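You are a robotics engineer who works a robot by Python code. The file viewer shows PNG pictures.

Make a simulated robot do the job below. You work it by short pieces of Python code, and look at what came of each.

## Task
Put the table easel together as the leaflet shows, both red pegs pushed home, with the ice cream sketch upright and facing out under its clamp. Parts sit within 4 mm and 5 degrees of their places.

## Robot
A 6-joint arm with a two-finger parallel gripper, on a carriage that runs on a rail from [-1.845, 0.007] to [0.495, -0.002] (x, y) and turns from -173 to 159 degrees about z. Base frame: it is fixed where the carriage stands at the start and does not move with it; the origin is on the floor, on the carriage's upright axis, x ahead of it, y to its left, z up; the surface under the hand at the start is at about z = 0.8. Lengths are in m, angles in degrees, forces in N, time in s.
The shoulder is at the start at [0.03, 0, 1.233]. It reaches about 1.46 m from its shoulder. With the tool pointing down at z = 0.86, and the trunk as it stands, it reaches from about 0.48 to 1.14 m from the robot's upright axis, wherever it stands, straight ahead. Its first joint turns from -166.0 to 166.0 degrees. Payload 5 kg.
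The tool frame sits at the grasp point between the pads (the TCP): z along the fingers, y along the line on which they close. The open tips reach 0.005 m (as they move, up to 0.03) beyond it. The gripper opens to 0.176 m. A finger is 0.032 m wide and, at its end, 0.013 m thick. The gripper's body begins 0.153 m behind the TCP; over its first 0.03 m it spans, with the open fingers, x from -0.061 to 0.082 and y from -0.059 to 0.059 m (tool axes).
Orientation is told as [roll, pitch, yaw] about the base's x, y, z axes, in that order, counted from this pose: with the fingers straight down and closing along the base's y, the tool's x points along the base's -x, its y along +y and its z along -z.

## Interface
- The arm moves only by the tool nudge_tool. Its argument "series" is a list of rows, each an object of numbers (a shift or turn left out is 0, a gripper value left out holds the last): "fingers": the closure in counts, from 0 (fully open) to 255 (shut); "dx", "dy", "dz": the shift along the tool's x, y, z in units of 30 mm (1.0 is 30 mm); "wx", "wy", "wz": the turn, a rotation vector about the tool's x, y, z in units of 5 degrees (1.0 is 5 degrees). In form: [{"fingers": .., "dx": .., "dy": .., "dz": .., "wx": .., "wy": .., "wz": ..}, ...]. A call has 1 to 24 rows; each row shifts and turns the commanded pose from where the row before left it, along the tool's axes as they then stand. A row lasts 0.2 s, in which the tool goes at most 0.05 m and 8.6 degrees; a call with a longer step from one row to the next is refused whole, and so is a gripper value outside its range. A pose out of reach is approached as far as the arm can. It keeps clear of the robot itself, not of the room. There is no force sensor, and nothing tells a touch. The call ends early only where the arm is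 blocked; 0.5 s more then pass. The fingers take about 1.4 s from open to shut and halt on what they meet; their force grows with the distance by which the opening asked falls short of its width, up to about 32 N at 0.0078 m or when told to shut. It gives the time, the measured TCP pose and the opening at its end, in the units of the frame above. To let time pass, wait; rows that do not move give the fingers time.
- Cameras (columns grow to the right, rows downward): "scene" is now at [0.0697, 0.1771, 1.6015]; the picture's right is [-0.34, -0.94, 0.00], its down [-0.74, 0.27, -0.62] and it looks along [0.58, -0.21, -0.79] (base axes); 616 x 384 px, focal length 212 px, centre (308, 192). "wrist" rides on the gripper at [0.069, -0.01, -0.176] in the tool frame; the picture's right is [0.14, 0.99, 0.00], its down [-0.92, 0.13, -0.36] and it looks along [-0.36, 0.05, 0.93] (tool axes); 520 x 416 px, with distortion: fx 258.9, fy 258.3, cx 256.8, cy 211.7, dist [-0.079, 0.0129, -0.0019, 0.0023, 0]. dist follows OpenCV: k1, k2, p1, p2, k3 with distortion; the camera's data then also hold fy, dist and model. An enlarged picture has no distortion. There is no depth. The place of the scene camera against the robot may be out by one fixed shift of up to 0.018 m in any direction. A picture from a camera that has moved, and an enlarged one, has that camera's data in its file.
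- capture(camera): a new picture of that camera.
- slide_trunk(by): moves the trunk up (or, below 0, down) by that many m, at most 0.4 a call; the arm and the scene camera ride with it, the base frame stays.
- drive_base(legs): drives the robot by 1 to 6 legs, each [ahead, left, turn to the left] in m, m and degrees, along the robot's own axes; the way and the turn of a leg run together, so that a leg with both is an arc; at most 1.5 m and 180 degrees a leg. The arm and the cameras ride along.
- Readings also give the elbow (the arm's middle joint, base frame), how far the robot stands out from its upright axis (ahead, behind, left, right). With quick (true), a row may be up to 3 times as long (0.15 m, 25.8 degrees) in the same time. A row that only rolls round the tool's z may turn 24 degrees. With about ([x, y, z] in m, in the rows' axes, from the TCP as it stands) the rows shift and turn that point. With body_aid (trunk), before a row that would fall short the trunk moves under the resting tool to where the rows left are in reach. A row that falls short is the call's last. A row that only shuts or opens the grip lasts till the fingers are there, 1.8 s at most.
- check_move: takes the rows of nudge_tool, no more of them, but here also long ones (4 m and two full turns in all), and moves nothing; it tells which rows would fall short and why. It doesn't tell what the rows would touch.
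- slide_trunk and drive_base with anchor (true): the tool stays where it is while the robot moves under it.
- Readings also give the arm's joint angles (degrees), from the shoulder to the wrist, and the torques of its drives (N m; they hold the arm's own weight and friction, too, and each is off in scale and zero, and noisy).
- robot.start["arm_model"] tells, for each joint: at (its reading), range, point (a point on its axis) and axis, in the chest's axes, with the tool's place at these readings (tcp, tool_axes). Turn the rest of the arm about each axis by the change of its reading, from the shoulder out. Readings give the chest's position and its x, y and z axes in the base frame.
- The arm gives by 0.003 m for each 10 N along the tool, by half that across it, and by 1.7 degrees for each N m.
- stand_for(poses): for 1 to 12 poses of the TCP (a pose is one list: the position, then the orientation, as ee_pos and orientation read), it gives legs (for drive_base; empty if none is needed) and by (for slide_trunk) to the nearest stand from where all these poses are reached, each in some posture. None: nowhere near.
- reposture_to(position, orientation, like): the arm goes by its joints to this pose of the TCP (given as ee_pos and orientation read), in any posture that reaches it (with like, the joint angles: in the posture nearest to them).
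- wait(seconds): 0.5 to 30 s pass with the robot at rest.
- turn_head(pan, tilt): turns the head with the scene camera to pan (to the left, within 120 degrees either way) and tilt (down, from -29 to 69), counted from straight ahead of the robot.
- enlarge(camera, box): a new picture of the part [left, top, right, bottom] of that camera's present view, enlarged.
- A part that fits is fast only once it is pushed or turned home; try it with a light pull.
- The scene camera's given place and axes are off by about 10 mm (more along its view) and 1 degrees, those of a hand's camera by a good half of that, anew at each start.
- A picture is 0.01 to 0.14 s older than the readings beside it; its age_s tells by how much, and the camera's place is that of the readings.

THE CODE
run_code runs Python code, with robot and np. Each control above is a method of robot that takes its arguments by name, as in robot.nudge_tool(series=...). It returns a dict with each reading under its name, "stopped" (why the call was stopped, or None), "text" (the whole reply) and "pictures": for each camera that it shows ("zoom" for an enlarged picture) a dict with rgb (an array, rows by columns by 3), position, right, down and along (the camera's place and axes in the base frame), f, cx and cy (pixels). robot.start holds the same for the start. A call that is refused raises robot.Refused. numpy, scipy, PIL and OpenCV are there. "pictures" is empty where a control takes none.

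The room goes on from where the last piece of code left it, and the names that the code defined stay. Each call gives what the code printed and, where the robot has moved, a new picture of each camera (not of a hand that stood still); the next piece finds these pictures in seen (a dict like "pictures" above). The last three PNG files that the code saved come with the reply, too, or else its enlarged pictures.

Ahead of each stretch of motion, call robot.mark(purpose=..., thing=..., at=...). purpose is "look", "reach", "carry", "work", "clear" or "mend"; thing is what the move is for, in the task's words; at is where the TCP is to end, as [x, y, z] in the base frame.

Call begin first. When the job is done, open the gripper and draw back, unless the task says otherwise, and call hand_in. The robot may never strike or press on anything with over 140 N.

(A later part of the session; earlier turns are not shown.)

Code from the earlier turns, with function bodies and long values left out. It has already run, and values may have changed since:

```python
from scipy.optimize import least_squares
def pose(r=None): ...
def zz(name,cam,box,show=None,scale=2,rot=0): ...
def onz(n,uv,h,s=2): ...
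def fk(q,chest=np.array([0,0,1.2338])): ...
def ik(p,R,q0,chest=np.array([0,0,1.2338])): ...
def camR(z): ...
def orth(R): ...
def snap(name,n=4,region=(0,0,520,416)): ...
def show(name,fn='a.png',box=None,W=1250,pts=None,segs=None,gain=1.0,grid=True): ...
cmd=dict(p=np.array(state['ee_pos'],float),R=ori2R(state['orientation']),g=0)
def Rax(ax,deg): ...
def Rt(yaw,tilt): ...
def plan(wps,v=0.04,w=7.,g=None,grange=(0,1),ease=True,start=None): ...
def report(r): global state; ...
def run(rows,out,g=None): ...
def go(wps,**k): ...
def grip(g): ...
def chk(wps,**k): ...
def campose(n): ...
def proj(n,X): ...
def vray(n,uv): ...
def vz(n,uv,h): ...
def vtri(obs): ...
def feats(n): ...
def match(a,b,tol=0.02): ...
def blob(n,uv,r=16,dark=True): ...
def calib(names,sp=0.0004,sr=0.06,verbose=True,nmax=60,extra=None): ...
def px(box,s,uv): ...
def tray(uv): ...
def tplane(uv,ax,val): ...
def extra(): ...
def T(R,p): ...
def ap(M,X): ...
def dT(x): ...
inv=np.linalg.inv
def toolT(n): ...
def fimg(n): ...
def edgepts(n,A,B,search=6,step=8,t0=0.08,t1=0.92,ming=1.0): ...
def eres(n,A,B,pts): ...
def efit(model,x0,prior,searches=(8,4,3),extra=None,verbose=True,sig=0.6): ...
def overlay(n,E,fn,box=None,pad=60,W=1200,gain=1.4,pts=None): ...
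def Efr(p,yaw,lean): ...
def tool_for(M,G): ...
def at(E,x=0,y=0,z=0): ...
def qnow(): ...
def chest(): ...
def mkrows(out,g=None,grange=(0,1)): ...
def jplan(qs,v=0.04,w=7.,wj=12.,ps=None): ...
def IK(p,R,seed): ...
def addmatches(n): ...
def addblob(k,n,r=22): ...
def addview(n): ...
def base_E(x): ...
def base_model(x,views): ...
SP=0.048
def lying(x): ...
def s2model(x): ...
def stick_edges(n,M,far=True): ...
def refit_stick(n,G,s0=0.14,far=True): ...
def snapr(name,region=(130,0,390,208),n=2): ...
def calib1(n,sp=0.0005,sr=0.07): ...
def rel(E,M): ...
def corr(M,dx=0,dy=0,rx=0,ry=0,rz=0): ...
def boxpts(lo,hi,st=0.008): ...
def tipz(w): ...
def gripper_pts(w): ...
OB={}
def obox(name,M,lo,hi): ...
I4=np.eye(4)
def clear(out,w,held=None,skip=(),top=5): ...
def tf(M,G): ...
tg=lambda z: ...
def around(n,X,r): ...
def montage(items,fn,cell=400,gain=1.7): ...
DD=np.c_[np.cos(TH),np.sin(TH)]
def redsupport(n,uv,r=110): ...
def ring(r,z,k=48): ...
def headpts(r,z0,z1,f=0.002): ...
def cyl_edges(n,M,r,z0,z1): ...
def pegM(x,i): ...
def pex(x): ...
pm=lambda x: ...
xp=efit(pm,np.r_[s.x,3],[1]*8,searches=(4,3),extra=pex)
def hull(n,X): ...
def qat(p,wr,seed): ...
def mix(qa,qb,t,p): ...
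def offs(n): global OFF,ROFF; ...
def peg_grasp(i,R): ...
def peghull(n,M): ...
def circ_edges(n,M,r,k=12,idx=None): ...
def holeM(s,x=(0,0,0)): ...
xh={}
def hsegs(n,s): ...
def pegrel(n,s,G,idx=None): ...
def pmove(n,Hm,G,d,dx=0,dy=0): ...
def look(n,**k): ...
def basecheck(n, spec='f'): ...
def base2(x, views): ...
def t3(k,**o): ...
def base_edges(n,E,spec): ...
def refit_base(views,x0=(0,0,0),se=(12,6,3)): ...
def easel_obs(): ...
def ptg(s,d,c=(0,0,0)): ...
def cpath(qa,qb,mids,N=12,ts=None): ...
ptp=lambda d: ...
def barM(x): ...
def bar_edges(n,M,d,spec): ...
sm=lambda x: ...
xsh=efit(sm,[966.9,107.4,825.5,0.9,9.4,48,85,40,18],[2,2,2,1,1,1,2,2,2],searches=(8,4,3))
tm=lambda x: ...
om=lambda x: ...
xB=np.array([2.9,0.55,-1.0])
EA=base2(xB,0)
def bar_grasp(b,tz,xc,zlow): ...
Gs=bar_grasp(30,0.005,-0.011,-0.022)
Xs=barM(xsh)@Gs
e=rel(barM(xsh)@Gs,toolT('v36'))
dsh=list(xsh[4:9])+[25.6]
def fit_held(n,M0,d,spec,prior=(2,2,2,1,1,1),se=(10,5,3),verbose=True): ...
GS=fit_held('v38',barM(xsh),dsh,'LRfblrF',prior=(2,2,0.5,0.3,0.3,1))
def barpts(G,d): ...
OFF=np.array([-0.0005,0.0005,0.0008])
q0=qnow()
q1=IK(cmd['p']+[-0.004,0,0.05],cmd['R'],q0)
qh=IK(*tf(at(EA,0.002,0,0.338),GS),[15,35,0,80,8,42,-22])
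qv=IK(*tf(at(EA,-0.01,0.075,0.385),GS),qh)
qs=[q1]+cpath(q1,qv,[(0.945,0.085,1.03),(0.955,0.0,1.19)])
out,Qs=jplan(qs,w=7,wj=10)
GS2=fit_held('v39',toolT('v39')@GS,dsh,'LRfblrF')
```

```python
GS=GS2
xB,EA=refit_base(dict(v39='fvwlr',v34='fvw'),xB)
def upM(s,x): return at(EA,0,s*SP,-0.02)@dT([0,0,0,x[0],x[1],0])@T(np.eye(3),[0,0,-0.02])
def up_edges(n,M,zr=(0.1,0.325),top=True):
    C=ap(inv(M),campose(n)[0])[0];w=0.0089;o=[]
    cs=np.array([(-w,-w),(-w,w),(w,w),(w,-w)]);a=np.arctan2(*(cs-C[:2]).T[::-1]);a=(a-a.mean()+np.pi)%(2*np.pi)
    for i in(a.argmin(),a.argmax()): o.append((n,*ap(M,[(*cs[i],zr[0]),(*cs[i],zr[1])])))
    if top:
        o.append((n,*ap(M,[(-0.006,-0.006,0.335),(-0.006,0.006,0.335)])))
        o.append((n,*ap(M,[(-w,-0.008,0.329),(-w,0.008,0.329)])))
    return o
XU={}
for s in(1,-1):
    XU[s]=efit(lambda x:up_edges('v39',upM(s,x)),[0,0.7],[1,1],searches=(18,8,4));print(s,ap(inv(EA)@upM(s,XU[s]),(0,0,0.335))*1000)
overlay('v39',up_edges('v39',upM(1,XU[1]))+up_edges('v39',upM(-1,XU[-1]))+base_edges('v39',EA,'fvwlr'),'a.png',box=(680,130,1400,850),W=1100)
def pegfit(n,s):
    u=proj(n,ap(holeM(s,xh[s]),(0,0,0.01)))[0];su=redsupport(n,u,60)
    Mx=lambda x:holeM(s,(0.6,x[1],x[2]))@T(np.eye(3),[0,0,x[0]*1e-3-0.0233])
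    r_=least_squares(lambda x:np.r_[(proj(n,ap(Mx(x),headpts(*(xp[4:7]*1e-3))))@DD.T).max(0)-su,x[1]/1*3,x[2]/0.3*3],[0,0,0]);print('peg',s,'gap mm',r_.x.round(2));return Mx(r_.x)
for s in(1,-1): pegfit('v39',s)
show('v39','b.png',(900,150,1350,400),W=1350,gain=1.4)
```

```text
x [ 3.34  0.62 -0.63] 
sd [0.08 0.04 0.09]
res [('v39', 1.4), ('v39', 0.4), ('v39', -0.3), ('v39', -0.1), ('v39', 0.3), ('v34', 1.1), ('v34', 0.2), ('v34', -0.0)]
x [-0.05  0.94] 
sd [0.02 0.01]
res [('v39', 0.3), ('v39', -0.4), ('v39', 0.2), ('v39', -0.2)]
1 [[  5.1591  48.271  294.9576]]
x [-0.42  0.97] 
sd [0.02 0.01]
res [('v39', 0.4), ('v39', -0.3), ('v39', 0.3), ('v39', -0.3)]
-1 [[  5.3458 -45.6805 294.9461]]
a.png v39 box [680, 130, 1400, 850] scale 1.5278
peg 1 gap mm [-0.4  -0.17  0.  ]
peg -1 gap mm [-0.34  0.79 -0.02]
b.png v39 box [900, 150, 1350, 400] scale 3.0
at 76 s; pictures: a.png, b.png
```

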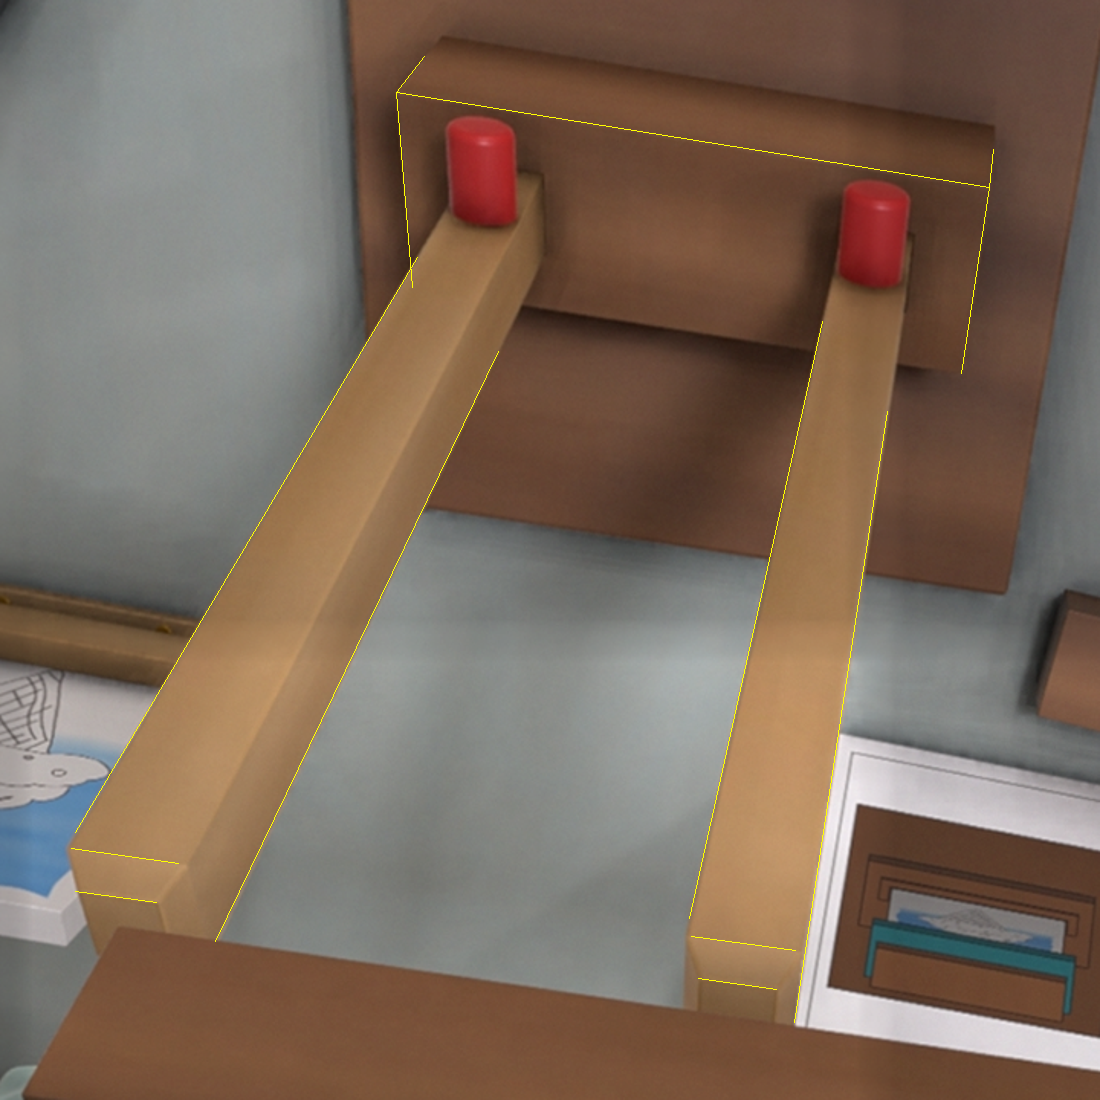

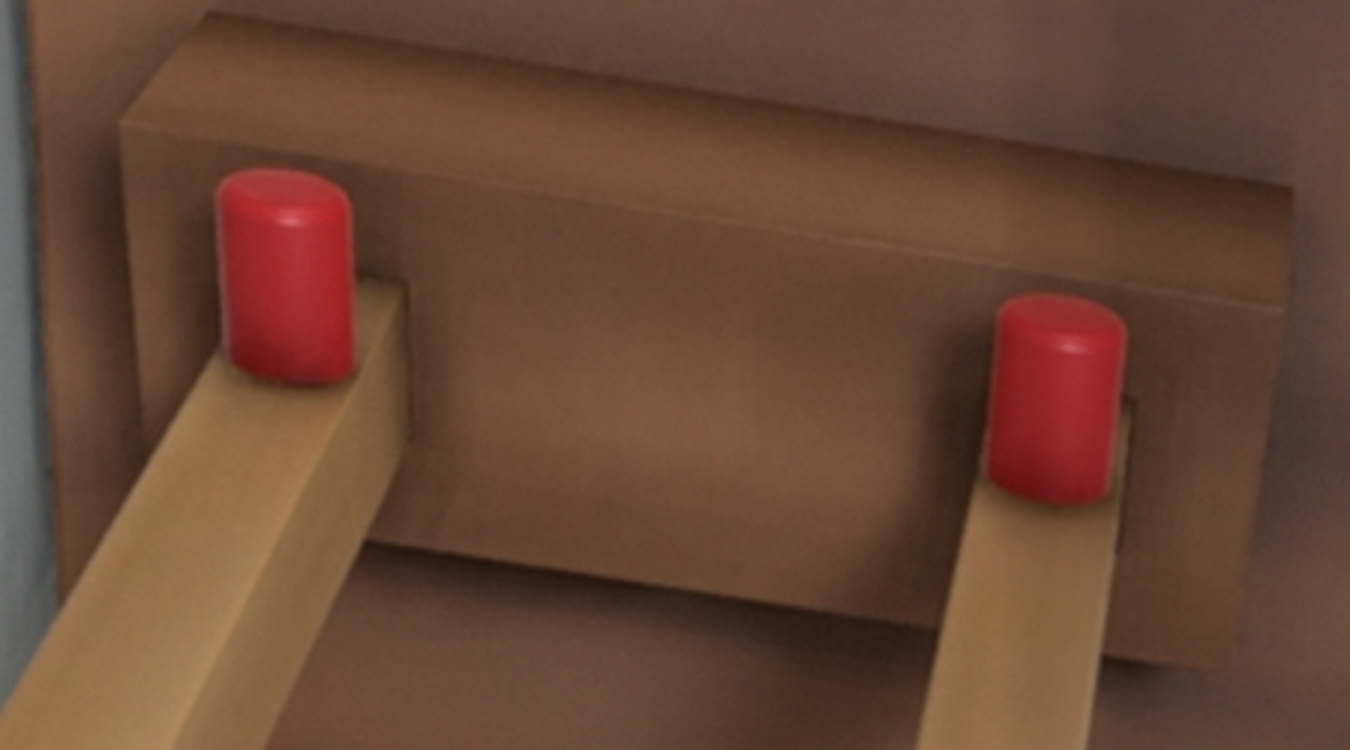

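```python
def line(z,ry=0.9,rx=-0.23,dx=0,dy=0): return at(EA,0,0,-0.02)@dT([0,0,0,rx,ry,0])@T(np.eye(3),[dx,dy,z+0.02])
OFF=np.array([-0.0004,-0.0002,0.0013])
r=go([tf(line(0.352,dy=0.018,dx=-0.002),GS),tf(line(0.327),GS)],v=0.025)
look('v40')
for s in(1,-1):
    XU[s]=efit(lambda x:up_edges('v40',upM(s,x),zr=(0.1,0.29),top=False)+up_edges('v39',upM(s,x)),XU[s],[1,1],searches=(6,4));print(s,ap(inv(toolT('v40')@GS)@upM(s,XU[s]),(0,0,0.335))*1000)
print(rel(line(0.327),toolT('v40')@GS))
overlay('v40',up_edges('v40',upM(1,XU[1]))+up_edges('v40',upM(-1,XU[-1]))+bar_edges('v40',toolT('v40')@GS,dsh,'LRfblrF'),'a.png',gain=1.5)
z=zz('s8','scene',[305,62,355,97],'b.png')
```

```text
t 77.2 stopped None pos [ 0.9854 -0.2354  1.1753] ori [-0.4, -18.1, 1.9] grip 0.1699
  err mm [-1.2424  1.0616  0.7064] deg [ 0.05 -0.43  0.21] q [15.5, 40.8, 0.0, 80.2, 7.4, 41.8, -22.2] tq [-2.11, -93.9, -2.56, -22.49, 1.0, -0.26, 0.05] chest [0.0003, 0.0001, 1.2338]
v40 corr [-0.28 -0.69  0.28  0.08  0.01  0.02] sd [0.12 0.07 0.08 0.01 0.02 0.01] vs cmd mm [-0.62  1.19  0.41] deg [ 0.07 -0.42  0.24]
x [-0.07  0.93] 
sd [0.01 0.01]
res [('v40', -0.1), ('v40', -1.2), ('v39', 0.7), ('v39', -0.0), ('v39', 0.3), ('v39', -0.1)]
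1 [[  0.1941  45.681  -30.9923]]
x [-0.46  0.97] 
sd [0.02 0.01]
res [('v40', -0.1), ('v40', -1.1), ('v39', 0.8), ('v39', 0.1), ('v39', 0.4), ('v39', -0.2)]
-1 [[ -0.0304 -48.1832 -31.3674]]
(array([-0.04,  1.44, -0.82]), array([ 0.01, -0.42,  0.25]))
a.png v40 box [633, 287, 1896, 1257] scale 0.9501
at 77 s; pictures: scene, wrist, a.png, b.png
```

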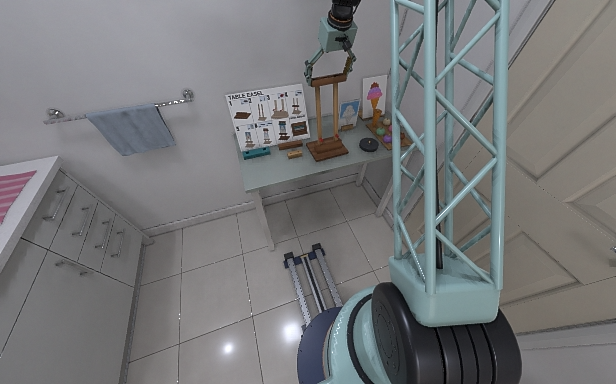

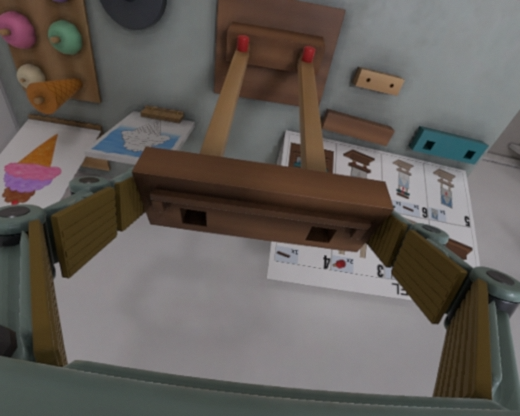

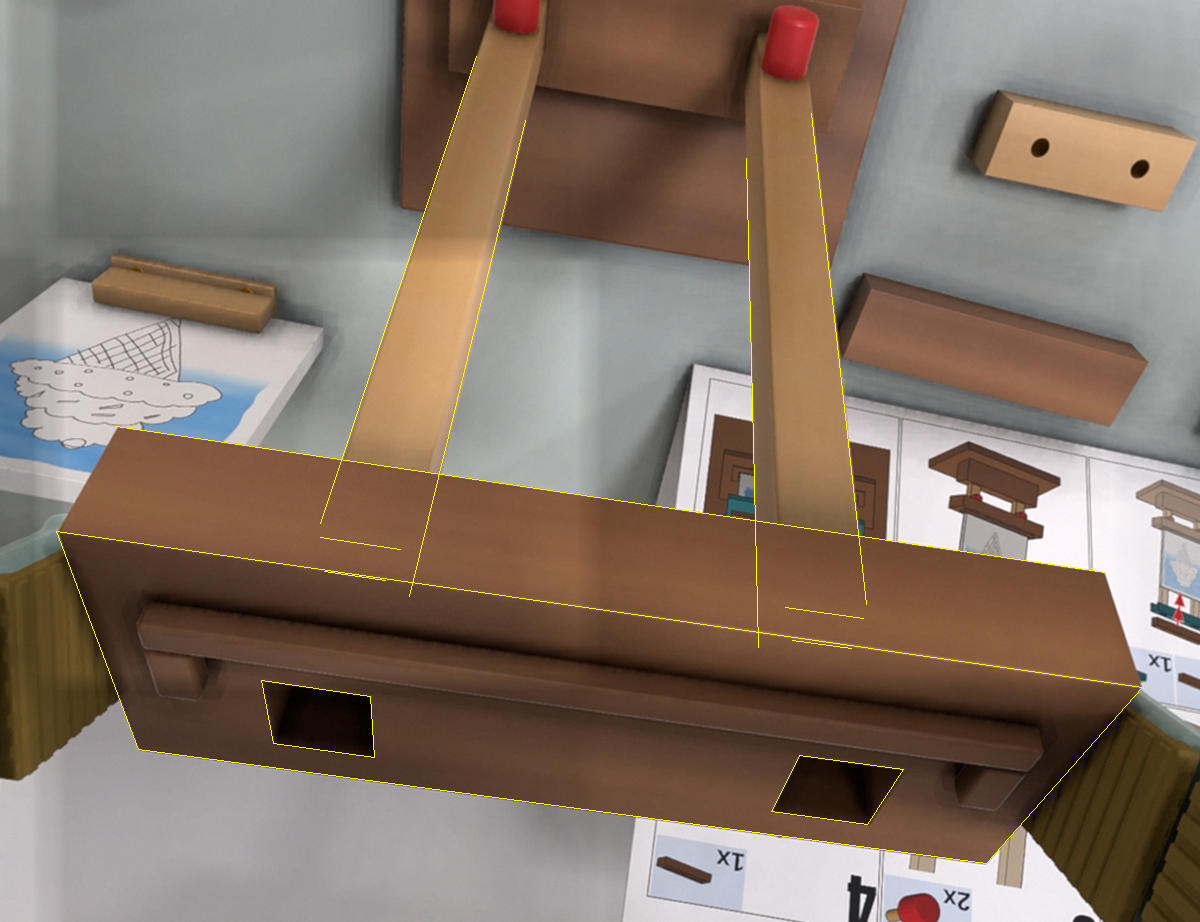

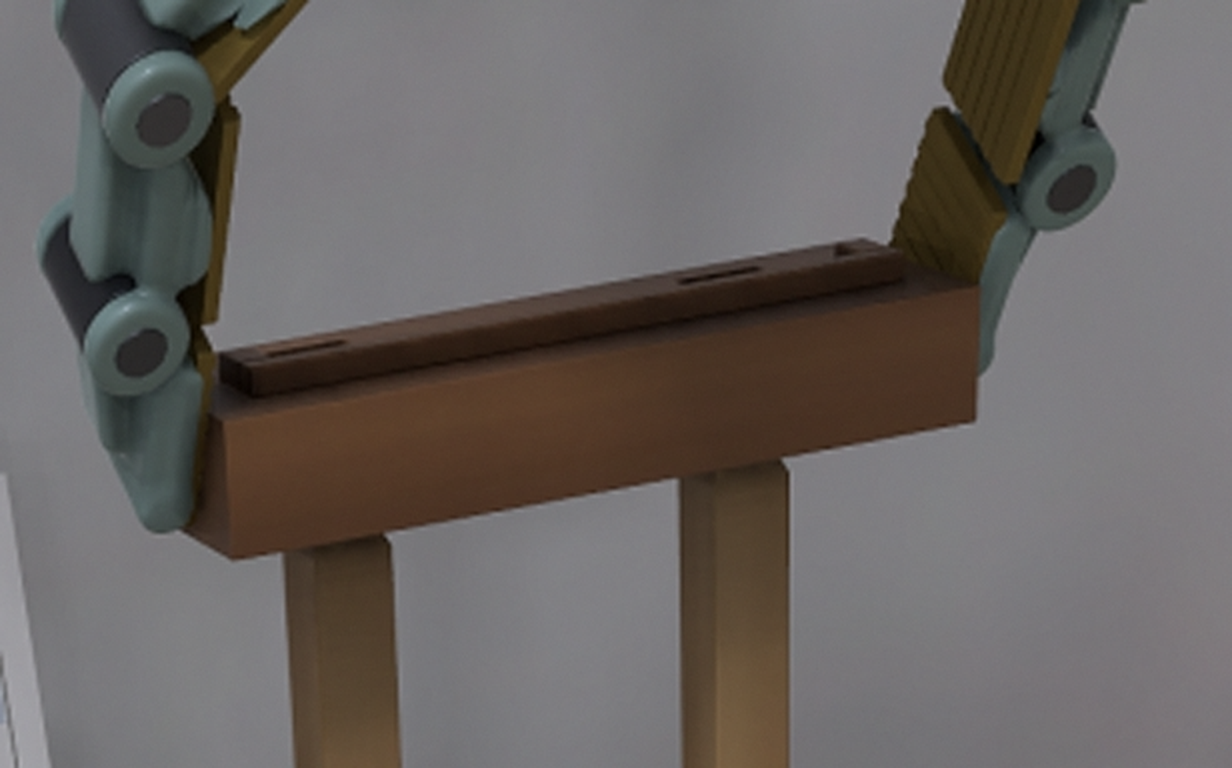

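```python
OFF=np.array([-0.0006,0.0008,0.0006])
robot.mark(purpose='work',thing='shelf down the uprights',at=list(tf(line(0.064),GS)[0]))
r=go([tf(line(0.321,ry=0.9)@dT([0,0,0,0,0.2,-0.1]),GS),tf(line(0.305)@dT([0,0,0,0,0.2,-0.1]),GS)],v=0.005)
look('v41')
GS2=fit_held('v41',toolT('v41')@GS,dsh,'LRfblrF',verbose=False);print('slip',rel(GS,GS2));print(rel(line(0.305),toolT('v41')@GS2))
show('v41','a.png',(500,100,2100,1300),gain=1.5)
```

```text
t 78.8 stopped None pos [ 0.9814 -0.2382  1.1548] ori [-0.3, -17.5, 1.9] grip 0.1699
  err mm [-0.6035 -0.5199  0.9287] deg [ 0.15 -0.03  0.34] q [15.7, 41.6, 0.0, 81.2, 7.6, 40.7, -22.6] tq [-2.7, -94.73, -3.37, -23.42, 1.04, -0.25, 0.03] chest [0.0005, 0.0001, 1.2338]
v41 corr [ 0.16 -0.22  0.59  0.09 -0.07 -0.11] sd [0.11 0.07 0.07 0.01 0.02 0.01] vs cmd mm [-0.35 -0.    1.65] deg [ 0.13 -0.03  0.3 ]
slip (array([-0.02,  0.  ,  0.  ]), array([0.02, 0.03, 0.01]))
(array([-0.03, -0.76,  1.08]), array([0.08, 0.19, 0.23]))
a.png v41 box [500, 100, 2100, 1300] scale 0.7812
at 79 s; pictures: scene, wrist, a.png
```

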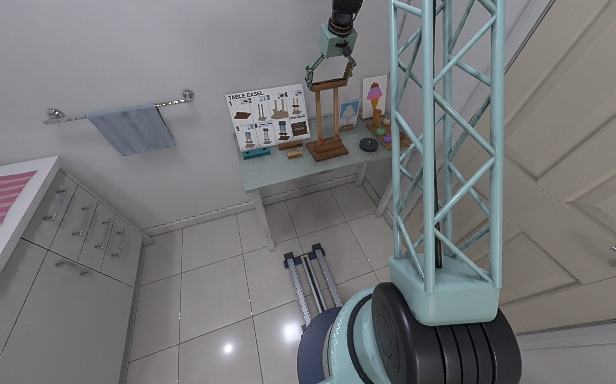

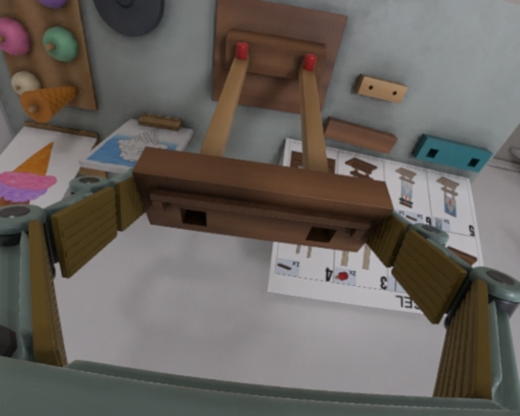

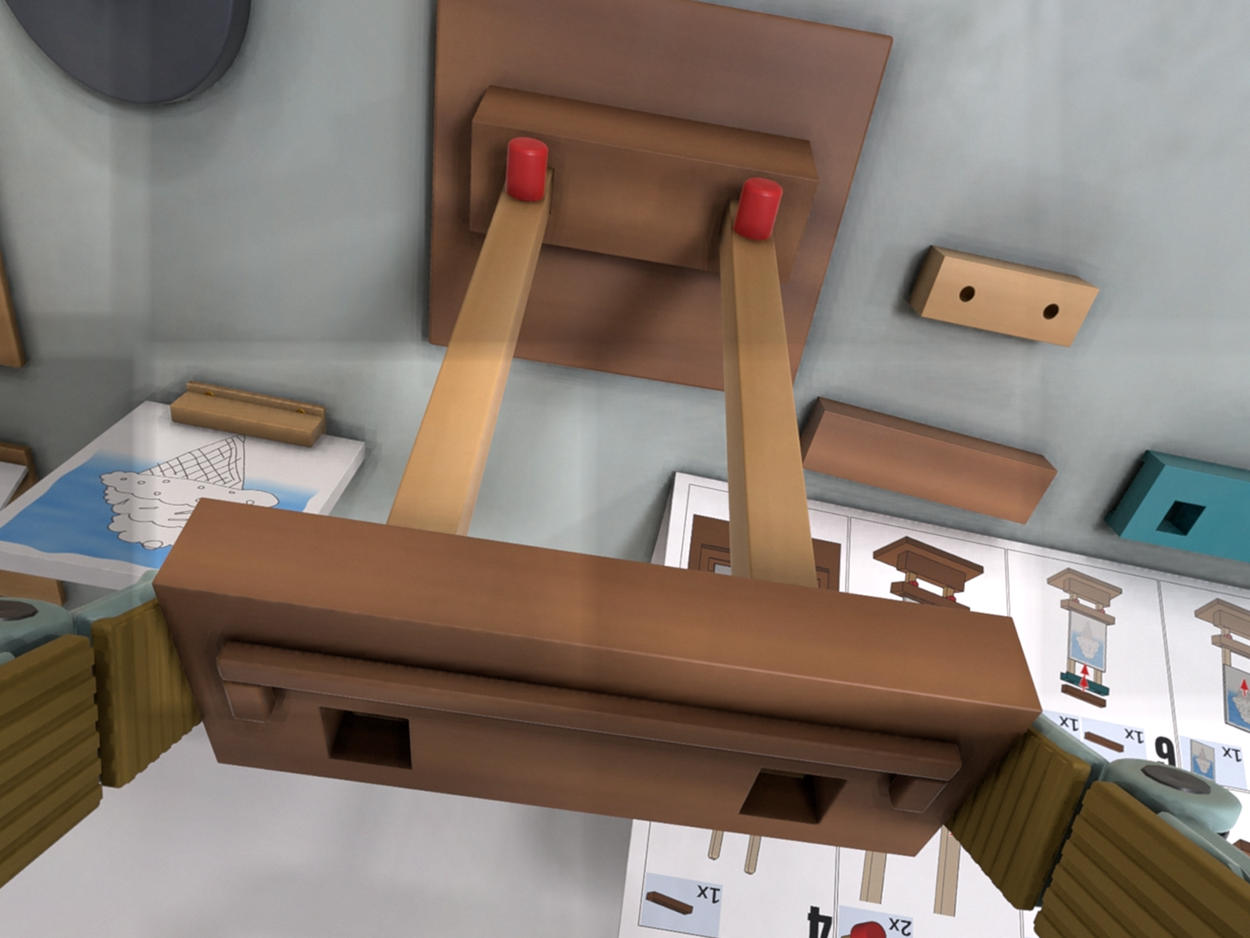

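```python
OFF=np.array([-0.0006,0.0005,0.001])
ln=lambda z:tf(line(z,ry=0.65,rx=-0.05)@dT([0,0,0,0,0.2,-0.15]),GS)
r=go([ln(0.28),ln(0.18)],v=0.018)
err=np.linalg.norm(pose()[0]-cmd['p']);print(err)
if err<0.004:
    r=go([ln(0.07)],v=0.016)
look('v42')
GS2=fit_held('v42',toolT('v42')@GS,dsh,'fblrF',verbose=False);print('slip',rel(GS,GS2));print(rel(EA,toolT('v42')@GS2))
show('v42','a.png',gain=1.5)
z=zz('s9','scene',[300,118,360,162],'b.png')
```

```text
t 80.8 stopped None pos [ 0.9535 -0.2399  1.0326] ori [-0.3, -17.7, 1.4] grip 0.1699
  err mm [-0.3229 -0.5583  0.9496] deg [-0.01  0.02 -0.07] q [16.3, 45.6, 0.0, 90.1, 10.9, 27.9, -26.6] tq [-2.29, -97.07, -3.98, -19.85, 0.66, -0.02, 0.05] chest [0.0004, 0.0001, 1.2338]
0.0011479004976542877
t 82.9 stopped None pos [ 0.9297 -0.2401  0.9249] ori [-0.2, -17.6, 1.4] grip 0.1699
  err mm [-0.4918  0.0642  0.6782] deg [ 0.08  0.12 -0.04] q [16.8, 51.0, 0.0, 94.9, 17.2, 18.0, -33.8] tq [-1.56, -97.93, -3.28, -16.73, 0.56, -0.12, 0.14] chest [0.0004, -0.0, 1.2338]
v42 corr [-0.51 -0.8  -0.12 -0.05 -0.05 -0.04] sd [0.04 0.08 0.1  0.01 0.03 0.01] vs cmd mm [-0.92  0.23  0.42] deg [-0.03 -0.02 -0.08]
slip (array([-0.32,  0.4 ,  0.26]), array([-0.18,  0.25, -0.26]))
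(array([ 0.5 ,  0.21, 69.62]), array([-0.25,  1.09, -0.49]))
a.png v42 box [0, 0, 2500, 2000] scale 0.5
at 83 s; pictures: scene, wrist, a.png, b.png
```

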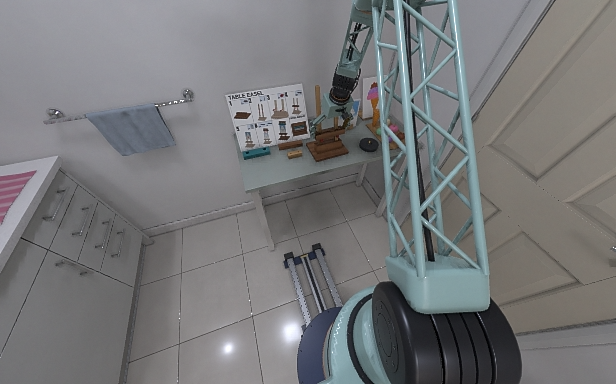

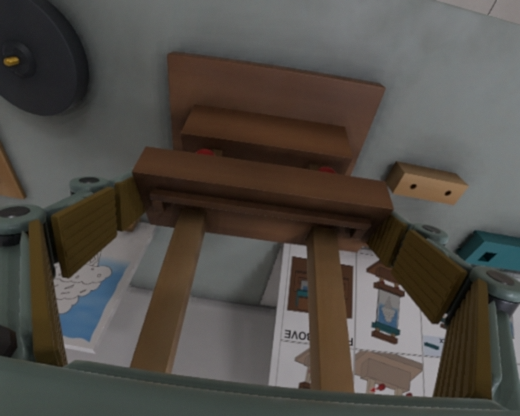

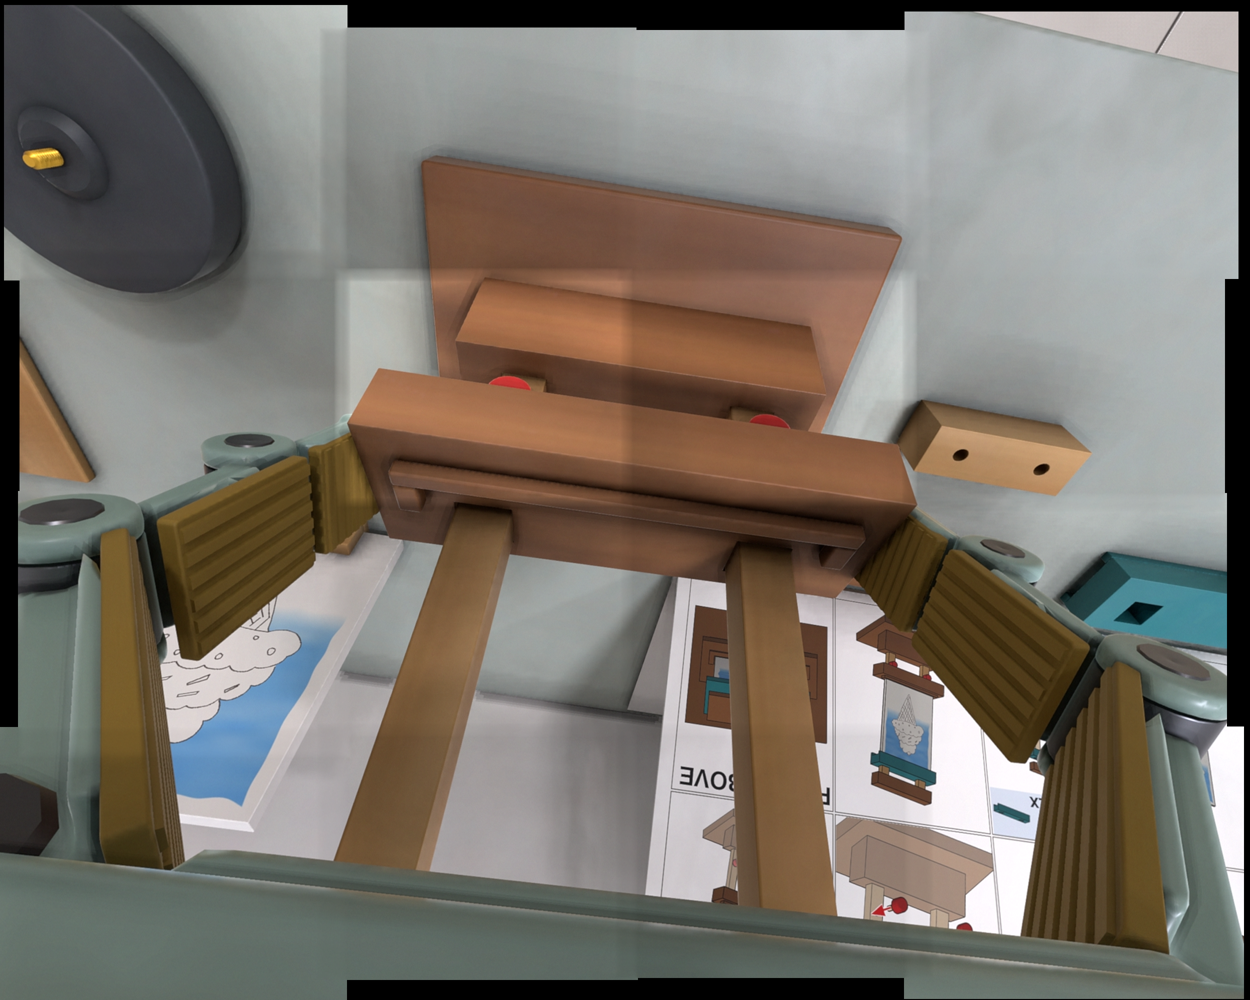

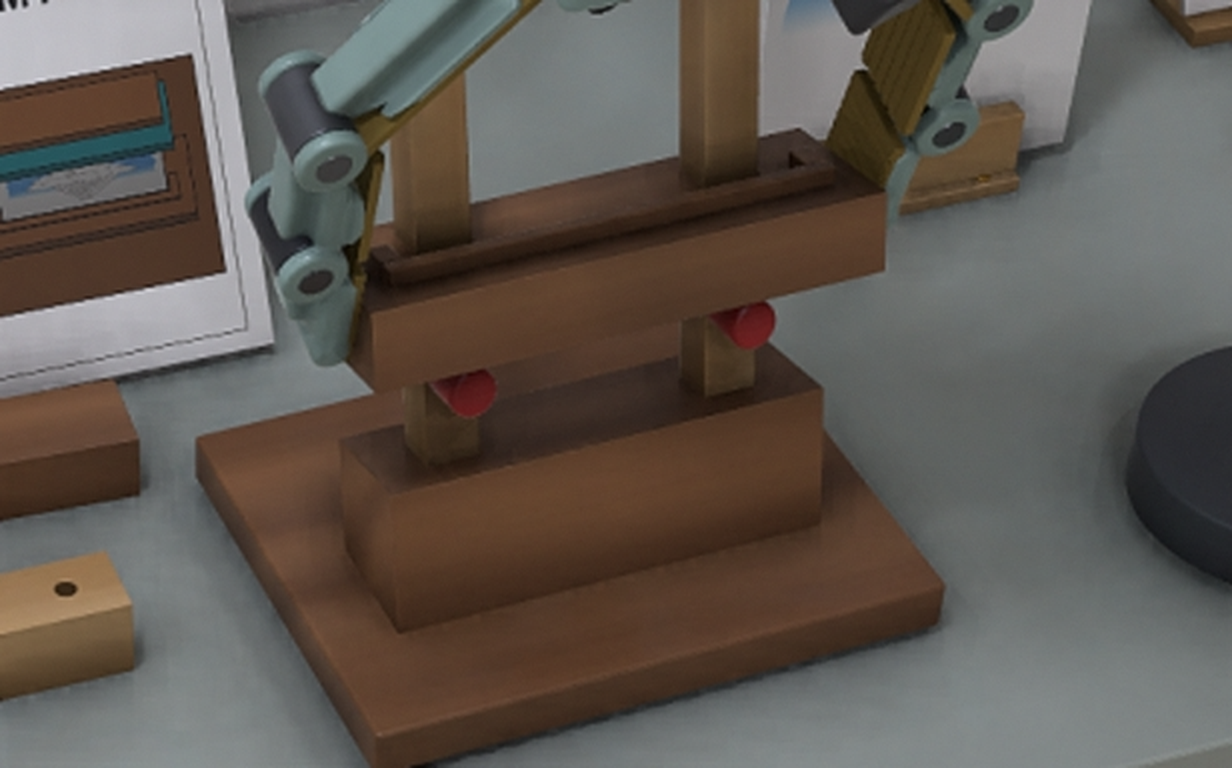

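```python
r=go([ln(0.0625)],v=0.004)
look('v43')
GS2=fit_held('v43',toolT('v43')@GS,dsh,'frF',prior=(1,1,1,0.5,1,0.5),verbose=False);print('slip',rel(GS,GS2));print(rel(EA,toolT('v43')@GS))
def skM(x): return T(Rax([0,0,1],x[3])@Rax([0,1,0],x[4]),np.array(x[:3])*1e-3)
def sk_edges(n,M,d,spec):
    hw,h,t=np.array(d)*1e-3;o=[]
    D=dict(l=[(0,hw,0.0),(0,hw,h)],r=[(0,-hw,0),(0,-hw,h)],t=[(0,-hw,h),(0,hw,h)],T=[(t,-hw,h),(t,hw,h)],L=[(t,hw,0),(t,hw,h)],R=[(t,-hw,0),(t,-hw,h)],a=[(0,hw,0),(0,0.045,0)],b=[(0,-hw,0),(0,-0.045,0)],c=[(0,-0.03,h),(0,0.03,h)],C=[(t,-0.03,h),(t,0.03,h)],B=[(0,-hw,0),(0,hw,0)],m=[(0,hw,0),(0,hw,0.08)],n=[(0,-hw,0),(0,-hw,0.08)])
    return [(n,*ap(M,D[c])) for c in spec]
kv=dict(v6='lrtTLab',v9='lrtTab',v14='lrtTb',v28='cC',v39='rtTb',v40='lab')
km=lambda x:sum([sk_edges(n,skM(x),x[5:8],s) for n,s in kv.items()],[])
xk=efit(km,[1083.8,-439.2,805.3,0,0,65,180,9],[2,2,2,1,1,1,2,2],searches=(6,4,3))
overlay('v6',km(xk),'a.png',W=900)
def lip_edges(n,M,x,spec):
    xi,h,yi=np.array(x)*1e-3
    D=dict(i=[(-xi,-0.06,h),(-xi,0.06,h)],l=[(-xi,yi,h),(-xi+0.011,yi,h)],r=[(-xi,-yi,h),(-xi+0.011,-yi,h)])
    return [(n,*ap(M,D[c])) for c in spec]
lm=lambda x:sum([lip_edges(n,barM(xsh),x,s) for n,s in dict(v3='ilr',v4='ilr',v15='ilr',v5='ir',v35='ilr').items()],[])
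xl=efit(lm,[21.5,6,67],[2,1,2],searches=(6,4,3));overlay('v15',lm(xl),'b.png')
for k,o in dict(cone_pin=dict(v6=(272,738),v28=(272,1232),v39=(170,462)),cone_tip=dict(v6=(415,515),v28=(610,915),v39=(355,415))).items(): print(k,vtri(o))
```

```text
t 83.6 stopped None pos [ 0.9282 -0.2407  0.9185] ori [-0.2, -17.7, 1.5] grip 0.1699
  err mm [-0.3806 -0.4797  1.6029] deg [0.08 0.02 0.06] q [16.9, 51.4, 0.0, 95.2, 17.9, 17.3, -34.7] tq [-3.13, -96.51, -3.59, -16.31, 0.66, 0.06, 0.2] chest [0.0005, -0.0, 1.2338]
v43 corr [ 0.09 -0.04 -0.5  -0.02 -0.07  0.05] sd [0.04 0.08 0.1  0.01 0.03 0.01] vs cmd mm [-0.37  0.15  2.03] deg [-0.    0.08 -0.  ]
slip (array([-0.33,  0.33,  0.23]), array([-0.11,  0.32, -0.19]))
(array([ 0.95, -0.29, 63.53]), array([-0.05,  0.93, -0.15]))
x [1083.29 -438.47  806.12   -0.27   -0.05   64.95  179.55   10.3 ] 
sd [0.12 0.07 0.12 0.06 0.05 0.06 0.12 0.11]
res [('v6', -0.2), ('v6', 0.0), ('v6', -0.5), ('v6', 0.1), ('v6', 0.9), ('v6', -0.0), ('v6', 0.1), ('v9', 1.7), ('v9', -0.1), ('v9', -0.2), ('v9', 0.6), ('v9', 0.2), ('v9', 0.0), ('v14', -0.3), ('v14', -0.0), ('v14', -0.4), ('v14', 0.6), ('v14', 0.0), ('v28', -0.3), ('v28', 0.2), ('v39', 0.4), ('v39', 1.7), ('v39', -0.4), ('v39', -0.1), ('v40', -0.0), ('v40', 0.0), ('v40', 0.1)]
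a.png v6 box [520, 546, 1122, 1088] scale 1.495
x [21.83  5.89 66.86] 
sd [0.06 0.06 0.03]
res [('v3', -0.3), ('v3', 0.1), ('v3', -0.0), ('v4', 0.2), ('v4', 0.1), ('v4', -0.0), ('v15', -0.9), ('v15', 0.6), ('v15', 0.7), ('v5', 0.2), ('v5', -0.1), ('v35', 0.5), ('v35', -0.1), ('v35', 0.4)]
b.png v15 box [1590, 781, 2281, 1017] scale 1.7366
cone_pin (array([ 1.0425, -0.6139,  0.9213]), np.float64(0.0019635376360443617))
cone_tip (array([ 1.049 , -0.6222,  0.7995]), np.float64(0.002047297462595261))
at 84 s; pictures: scene, wrist, a.png, b.png
```

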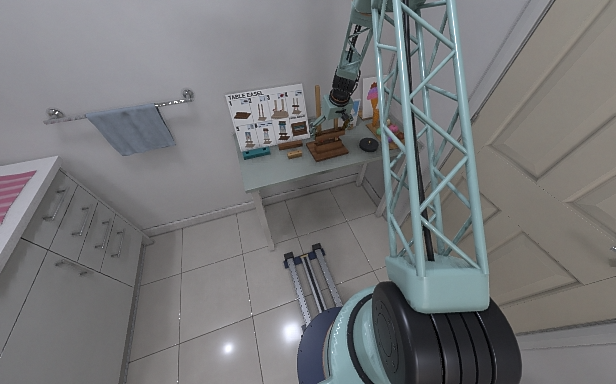

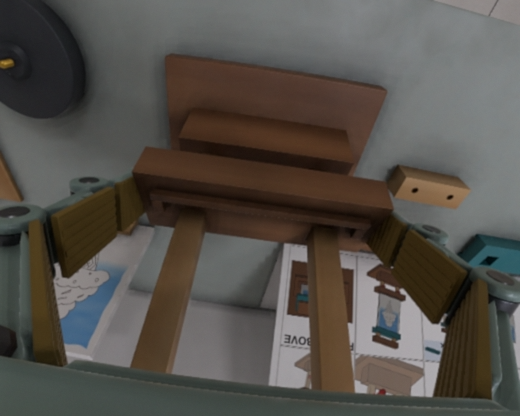

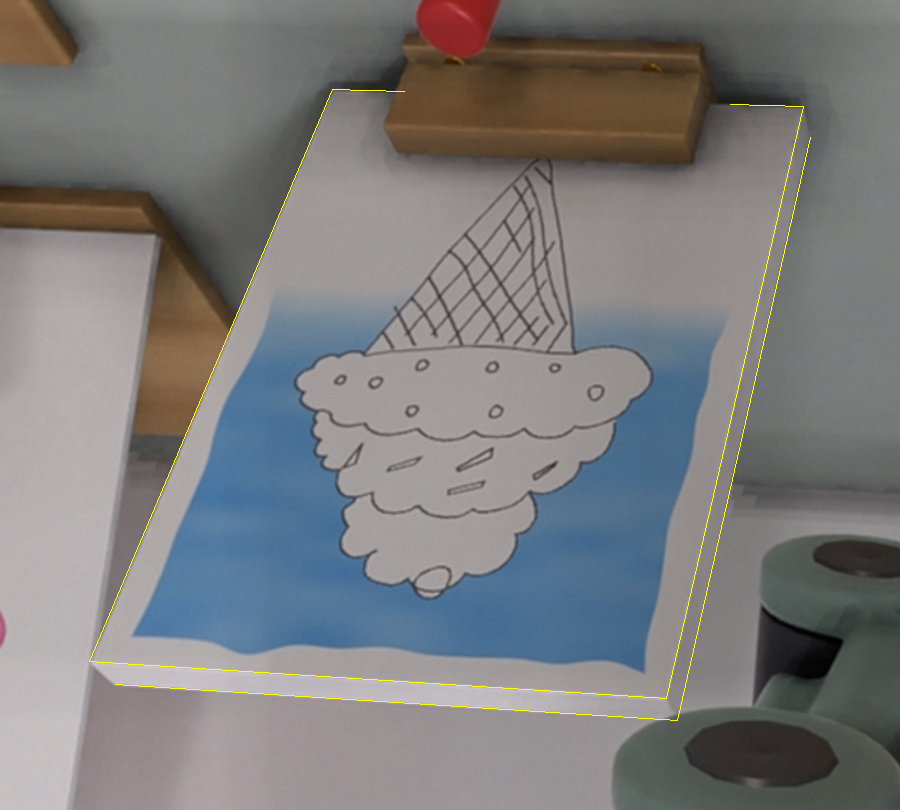

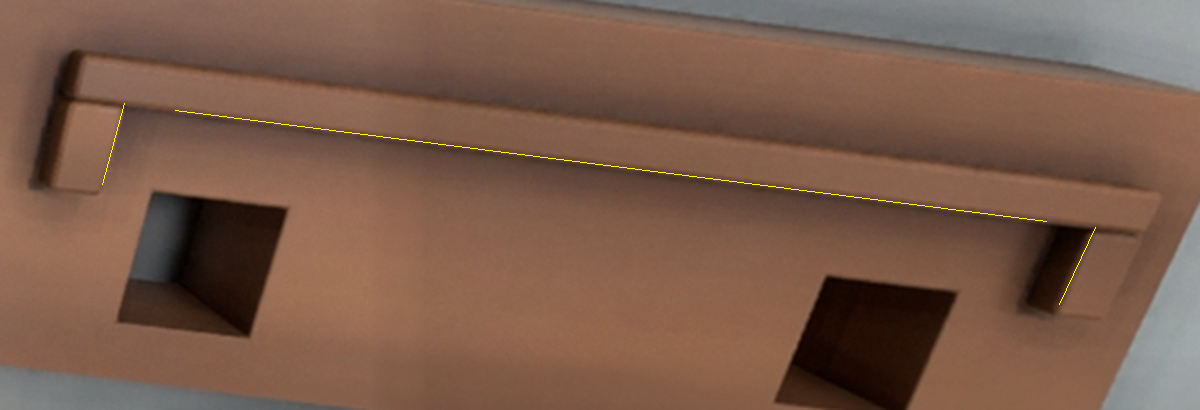

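```python
for nm,pts in dict(v0=[(582,918),(282,1050),(1940,1116),(2226,1320)],v1=[(915,905),(800,1025),(1612,1018),(1760,1160)],v39=[(614,916),(345,1035),(1900,1098),(2175,1298)]).items(): print(nm,[tplane(p,0,0.0185).round(4) for p in pts])
MS=at(EA,0.001,0,0.0635)
obox('shelf',MS,[-0.04,-0.085,-0.026],[0.018,0.085,0.0]);obox('lip',MS,[-0.028,-0.074,0],[-0.0217,0.074,0.006])
def easel_obs():
    for nm,s in(('upL',1),('upR',-1)): obox(nm,upM(s,(0,0.95)),[-.009,-.009,0],[.009,.009,0.335])
easel_obs()
obox('cone',I4,[1.012,-0.65,0.8],[1.078,-0.585,0.925]);obox('poster',I4,[1.13,-0.75,0.8],[1.25,-0.58,1.1])
MK=skM(xk);dk=[65,179.6,10.2]
obox('sketch',MK,[0,-0.065,0],[0.01,0.065,0.18])
def tipz(w): return float(np.interp(w,[0,0.045,0.072,0.10,0.14,0.176],[0.03,0.029,0.027,0.0225,0.014,0.003]))
Rk_=Rt(0,-30);Gk=T(Rk_,np.array([0.005,0,0.112])-Rk_[:,2]*(tipz(0.13)-0.019));Xk=MK@Gk;print(Xk[:3,3])
clear([(Xk[:3,3],Xk[:3,:3])],0.148)
X=at(EA,0,0,0)@T(np.eye(3),[0,0,0]);Mfin=line(0.0635,ry=0.95,rx=0,dx=-0.0204);X=Mfin@Gk;clear([(X[:3,3],X[:3,:3])],0.148)
q0=qnow();p0=cmd['p'].copy()
qb1=IK(p0+EA[:3,:3]@[-0.02,0,0.03],cmd['R'],q0);qb=IK(p0+EA[:3,:3]@[-0.062,0,0.05],cmd['R'],q0)
prek=Xk[:3,3]+[-0.055,0,0.012];qp=IK(prek,Xk[:3,:3],[27,55,0,80,30,25,-50]);qg=IK(Xk[:3,3],Xk[:3,:3],qp);print(qb,qp,qg)
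qs=[qb1,qb]+cpath(qb,qp,[(0.875,-0.335,0.985),(0.925,-0.425,0.965)],N=8)
out,Qs=jplan(qs,w=7,wj=10);print(np.array([p for p,R in out]).T)
for k in range(len(out)): clear(out[k:k+1],float(np.interp(k,[4,len(out)-3],[0.176,0.148])),top=2)
```

```text
v0 [array([ 0.0185, -0.0853, -0.0498]), array([ 0.0185, -0.0878, -0.0911]), array([ 0.0185,  0.0844, -0.052 ]), array([ 0.0185,  0.087 , -0.0928])]
v1 [array([ 0.0185, -0.0518, -0.0263]), array([ 0.0185, -0.0509, -0.0716]), array([ 0.0185,  0.0481, -0.0321]), array([ 0.0185,  0.0519, -0.0723])]
v39 [array([ 0.0185, -0.0827, -0.0476]), array([ 0.0185, -0.0856, -0.0869]), array([ 0.0185,  0.0816, -0.0476]), array([ 0.0185,  0.0844, -0.09  ])]
[ 1.0896 -0.4385  0.9156]
clearance mm [('sketch', 9.0, 0), ('cone', 44.7, 0), ('poster', 52.9, 0), ('upR', 61.7, 0), ('skhold', 75.0, 0)]
clearance mm [('upL', 17.0, 0), ('upR', 17.0, 0), ('lip', 85.9, 0), ('shelf', 91.8, 0), ('pegR', 118.3, 0)]
[ 18.0175  44.6713   0.     102.0068  18.9282  17.3623 -36.7437] [ 27.6013  59.8304   0.      75.8923  38.8201  21.5219 -60.9186] [ 26.1316  64.4657   0.      65.7299  30.5347  25.4689 -50.8013]
[[ 0.9231  0.9023  0.8773  0.8755  0.875   0.8789  0.8934  0.9151  0.9479  0.9824  1.0172  1.0346]
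 [-0.2402 -0.24   -0.2494 -0.2857 -0.3225 -0.3589 -0.392  -0.4196 -0.4313 -0.436  -0.4384 -0.4385]
 [ 0.9344  0.964   0.9793  0.9844  0.985   0.9835  0.9775  0.9687  0.9567  0.945   0.9334  0.9276]]
clearance mm [('shelf', 2.8, 0), ('lip', 13.7, 0)]
clearance mm [('shelf', 25.9, 0), ('lip', 30.2, 0)]
clearance mm [('shelf', 48.0, 0), ('lip', 49.3, 0)]
clearance mm [('upL', 49.9, 0), ('shelf', 53.4, 0)]
clearance mm [('upL', 53.4, 0), ('shelf', 54.6, 0)]
clearance mm [('upR', 44.8, 0), ('shelf', 50.2, 0)]
clearance mm [('upR', 27.0, 0), ('shelf', 37.2, 0)]
clearance mm [('lip', 23.9, 0), ('shelf', 24.5, 0)]
clearance mm [('shelf', 23.8, 0), ('upR', 26.8, 0)]
clearance mm [('upR', 24.7, 0), ('shelf', 30.5, 0)]
clearance mm [('upR', 26.9, 0), ('shelf', 39.5, 0)]
clearance mm [('upR', 28.3, 0), ('sketch', 30.2, 0)]
at 84 s; pictures: none, as the robot has not moved
```

```python
robot.mark(purpose='clear',thing='shelf',at=list(fk(qb)[0]))
r=grip(0)
out,Qs=jplan(qs,w=7,wj=10,v=0.035)
robot.mark(purpose='reach',thing='ice cream sketch',at=list(Xk[:3,3]))
r=run(mkrows(out,g=40,grange=(0.35,0.7)),out)
look('v44');show('v44','a.png',segs=[proj('v44',e[1:]) for e in sk_edges('v44',MK,dk,'lrtTab')],gain=1.3)
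z=zz('s10','scene',[300,118,360,162],'b.png')
print(rel(Xk,toolT('v44')))
```

```text
t 84.2 stopped None pos [ 0.9288 -0.2406  0.9179] ori [-0.2, -17.6, 1.4] grip 0.1758
  err mm [ 0.2194 -0.3797  1.0029] deg [ 0.08  0.12 -0.04] q [16.9, 51.4, 0.0, 95.1, 17.8, 17.4, -34.5] tq [-3.42, -94.81, -2.84, -15.22, 0.74, -0.24, 0.08] chest [0.0003, 0.0001, 1.2338]
t 87.9 stopped None pos [ 1.0327 -0.4364  0.9271] ori [-0.2, -30.0, -0.1] grip 0.1488
  err mm [-1.7282  1.9961 -0.5337] deg [-0.17  0.05  0.07] q [27.5, 59.7, 0.0, 76.1, 38.7, 21.4, -60.9] tq [-3.4, -108.28, -2.39, -19.29, 1.01, -0.04, 0.12] chest [0.0003, 0.0001, 1.2338]
v44 corr [-0.03 -0.84  0.45  0.02 -0.02 -0.03] sd [0.04 0.02 0.03 0.01 0.02 0.01] vs cmd mm [-1.33  1.05  0.33] deg [-0.2   0.01  0.02]
a.png v44 box [0, 0, 2500, 2000] scale 0.5
(array([ 42.76,   0.88, -38.99]), array([ 0.16,  0.01, -0.12]))
at 88 s; pictures: scene, wrist, a.png, b.png
```

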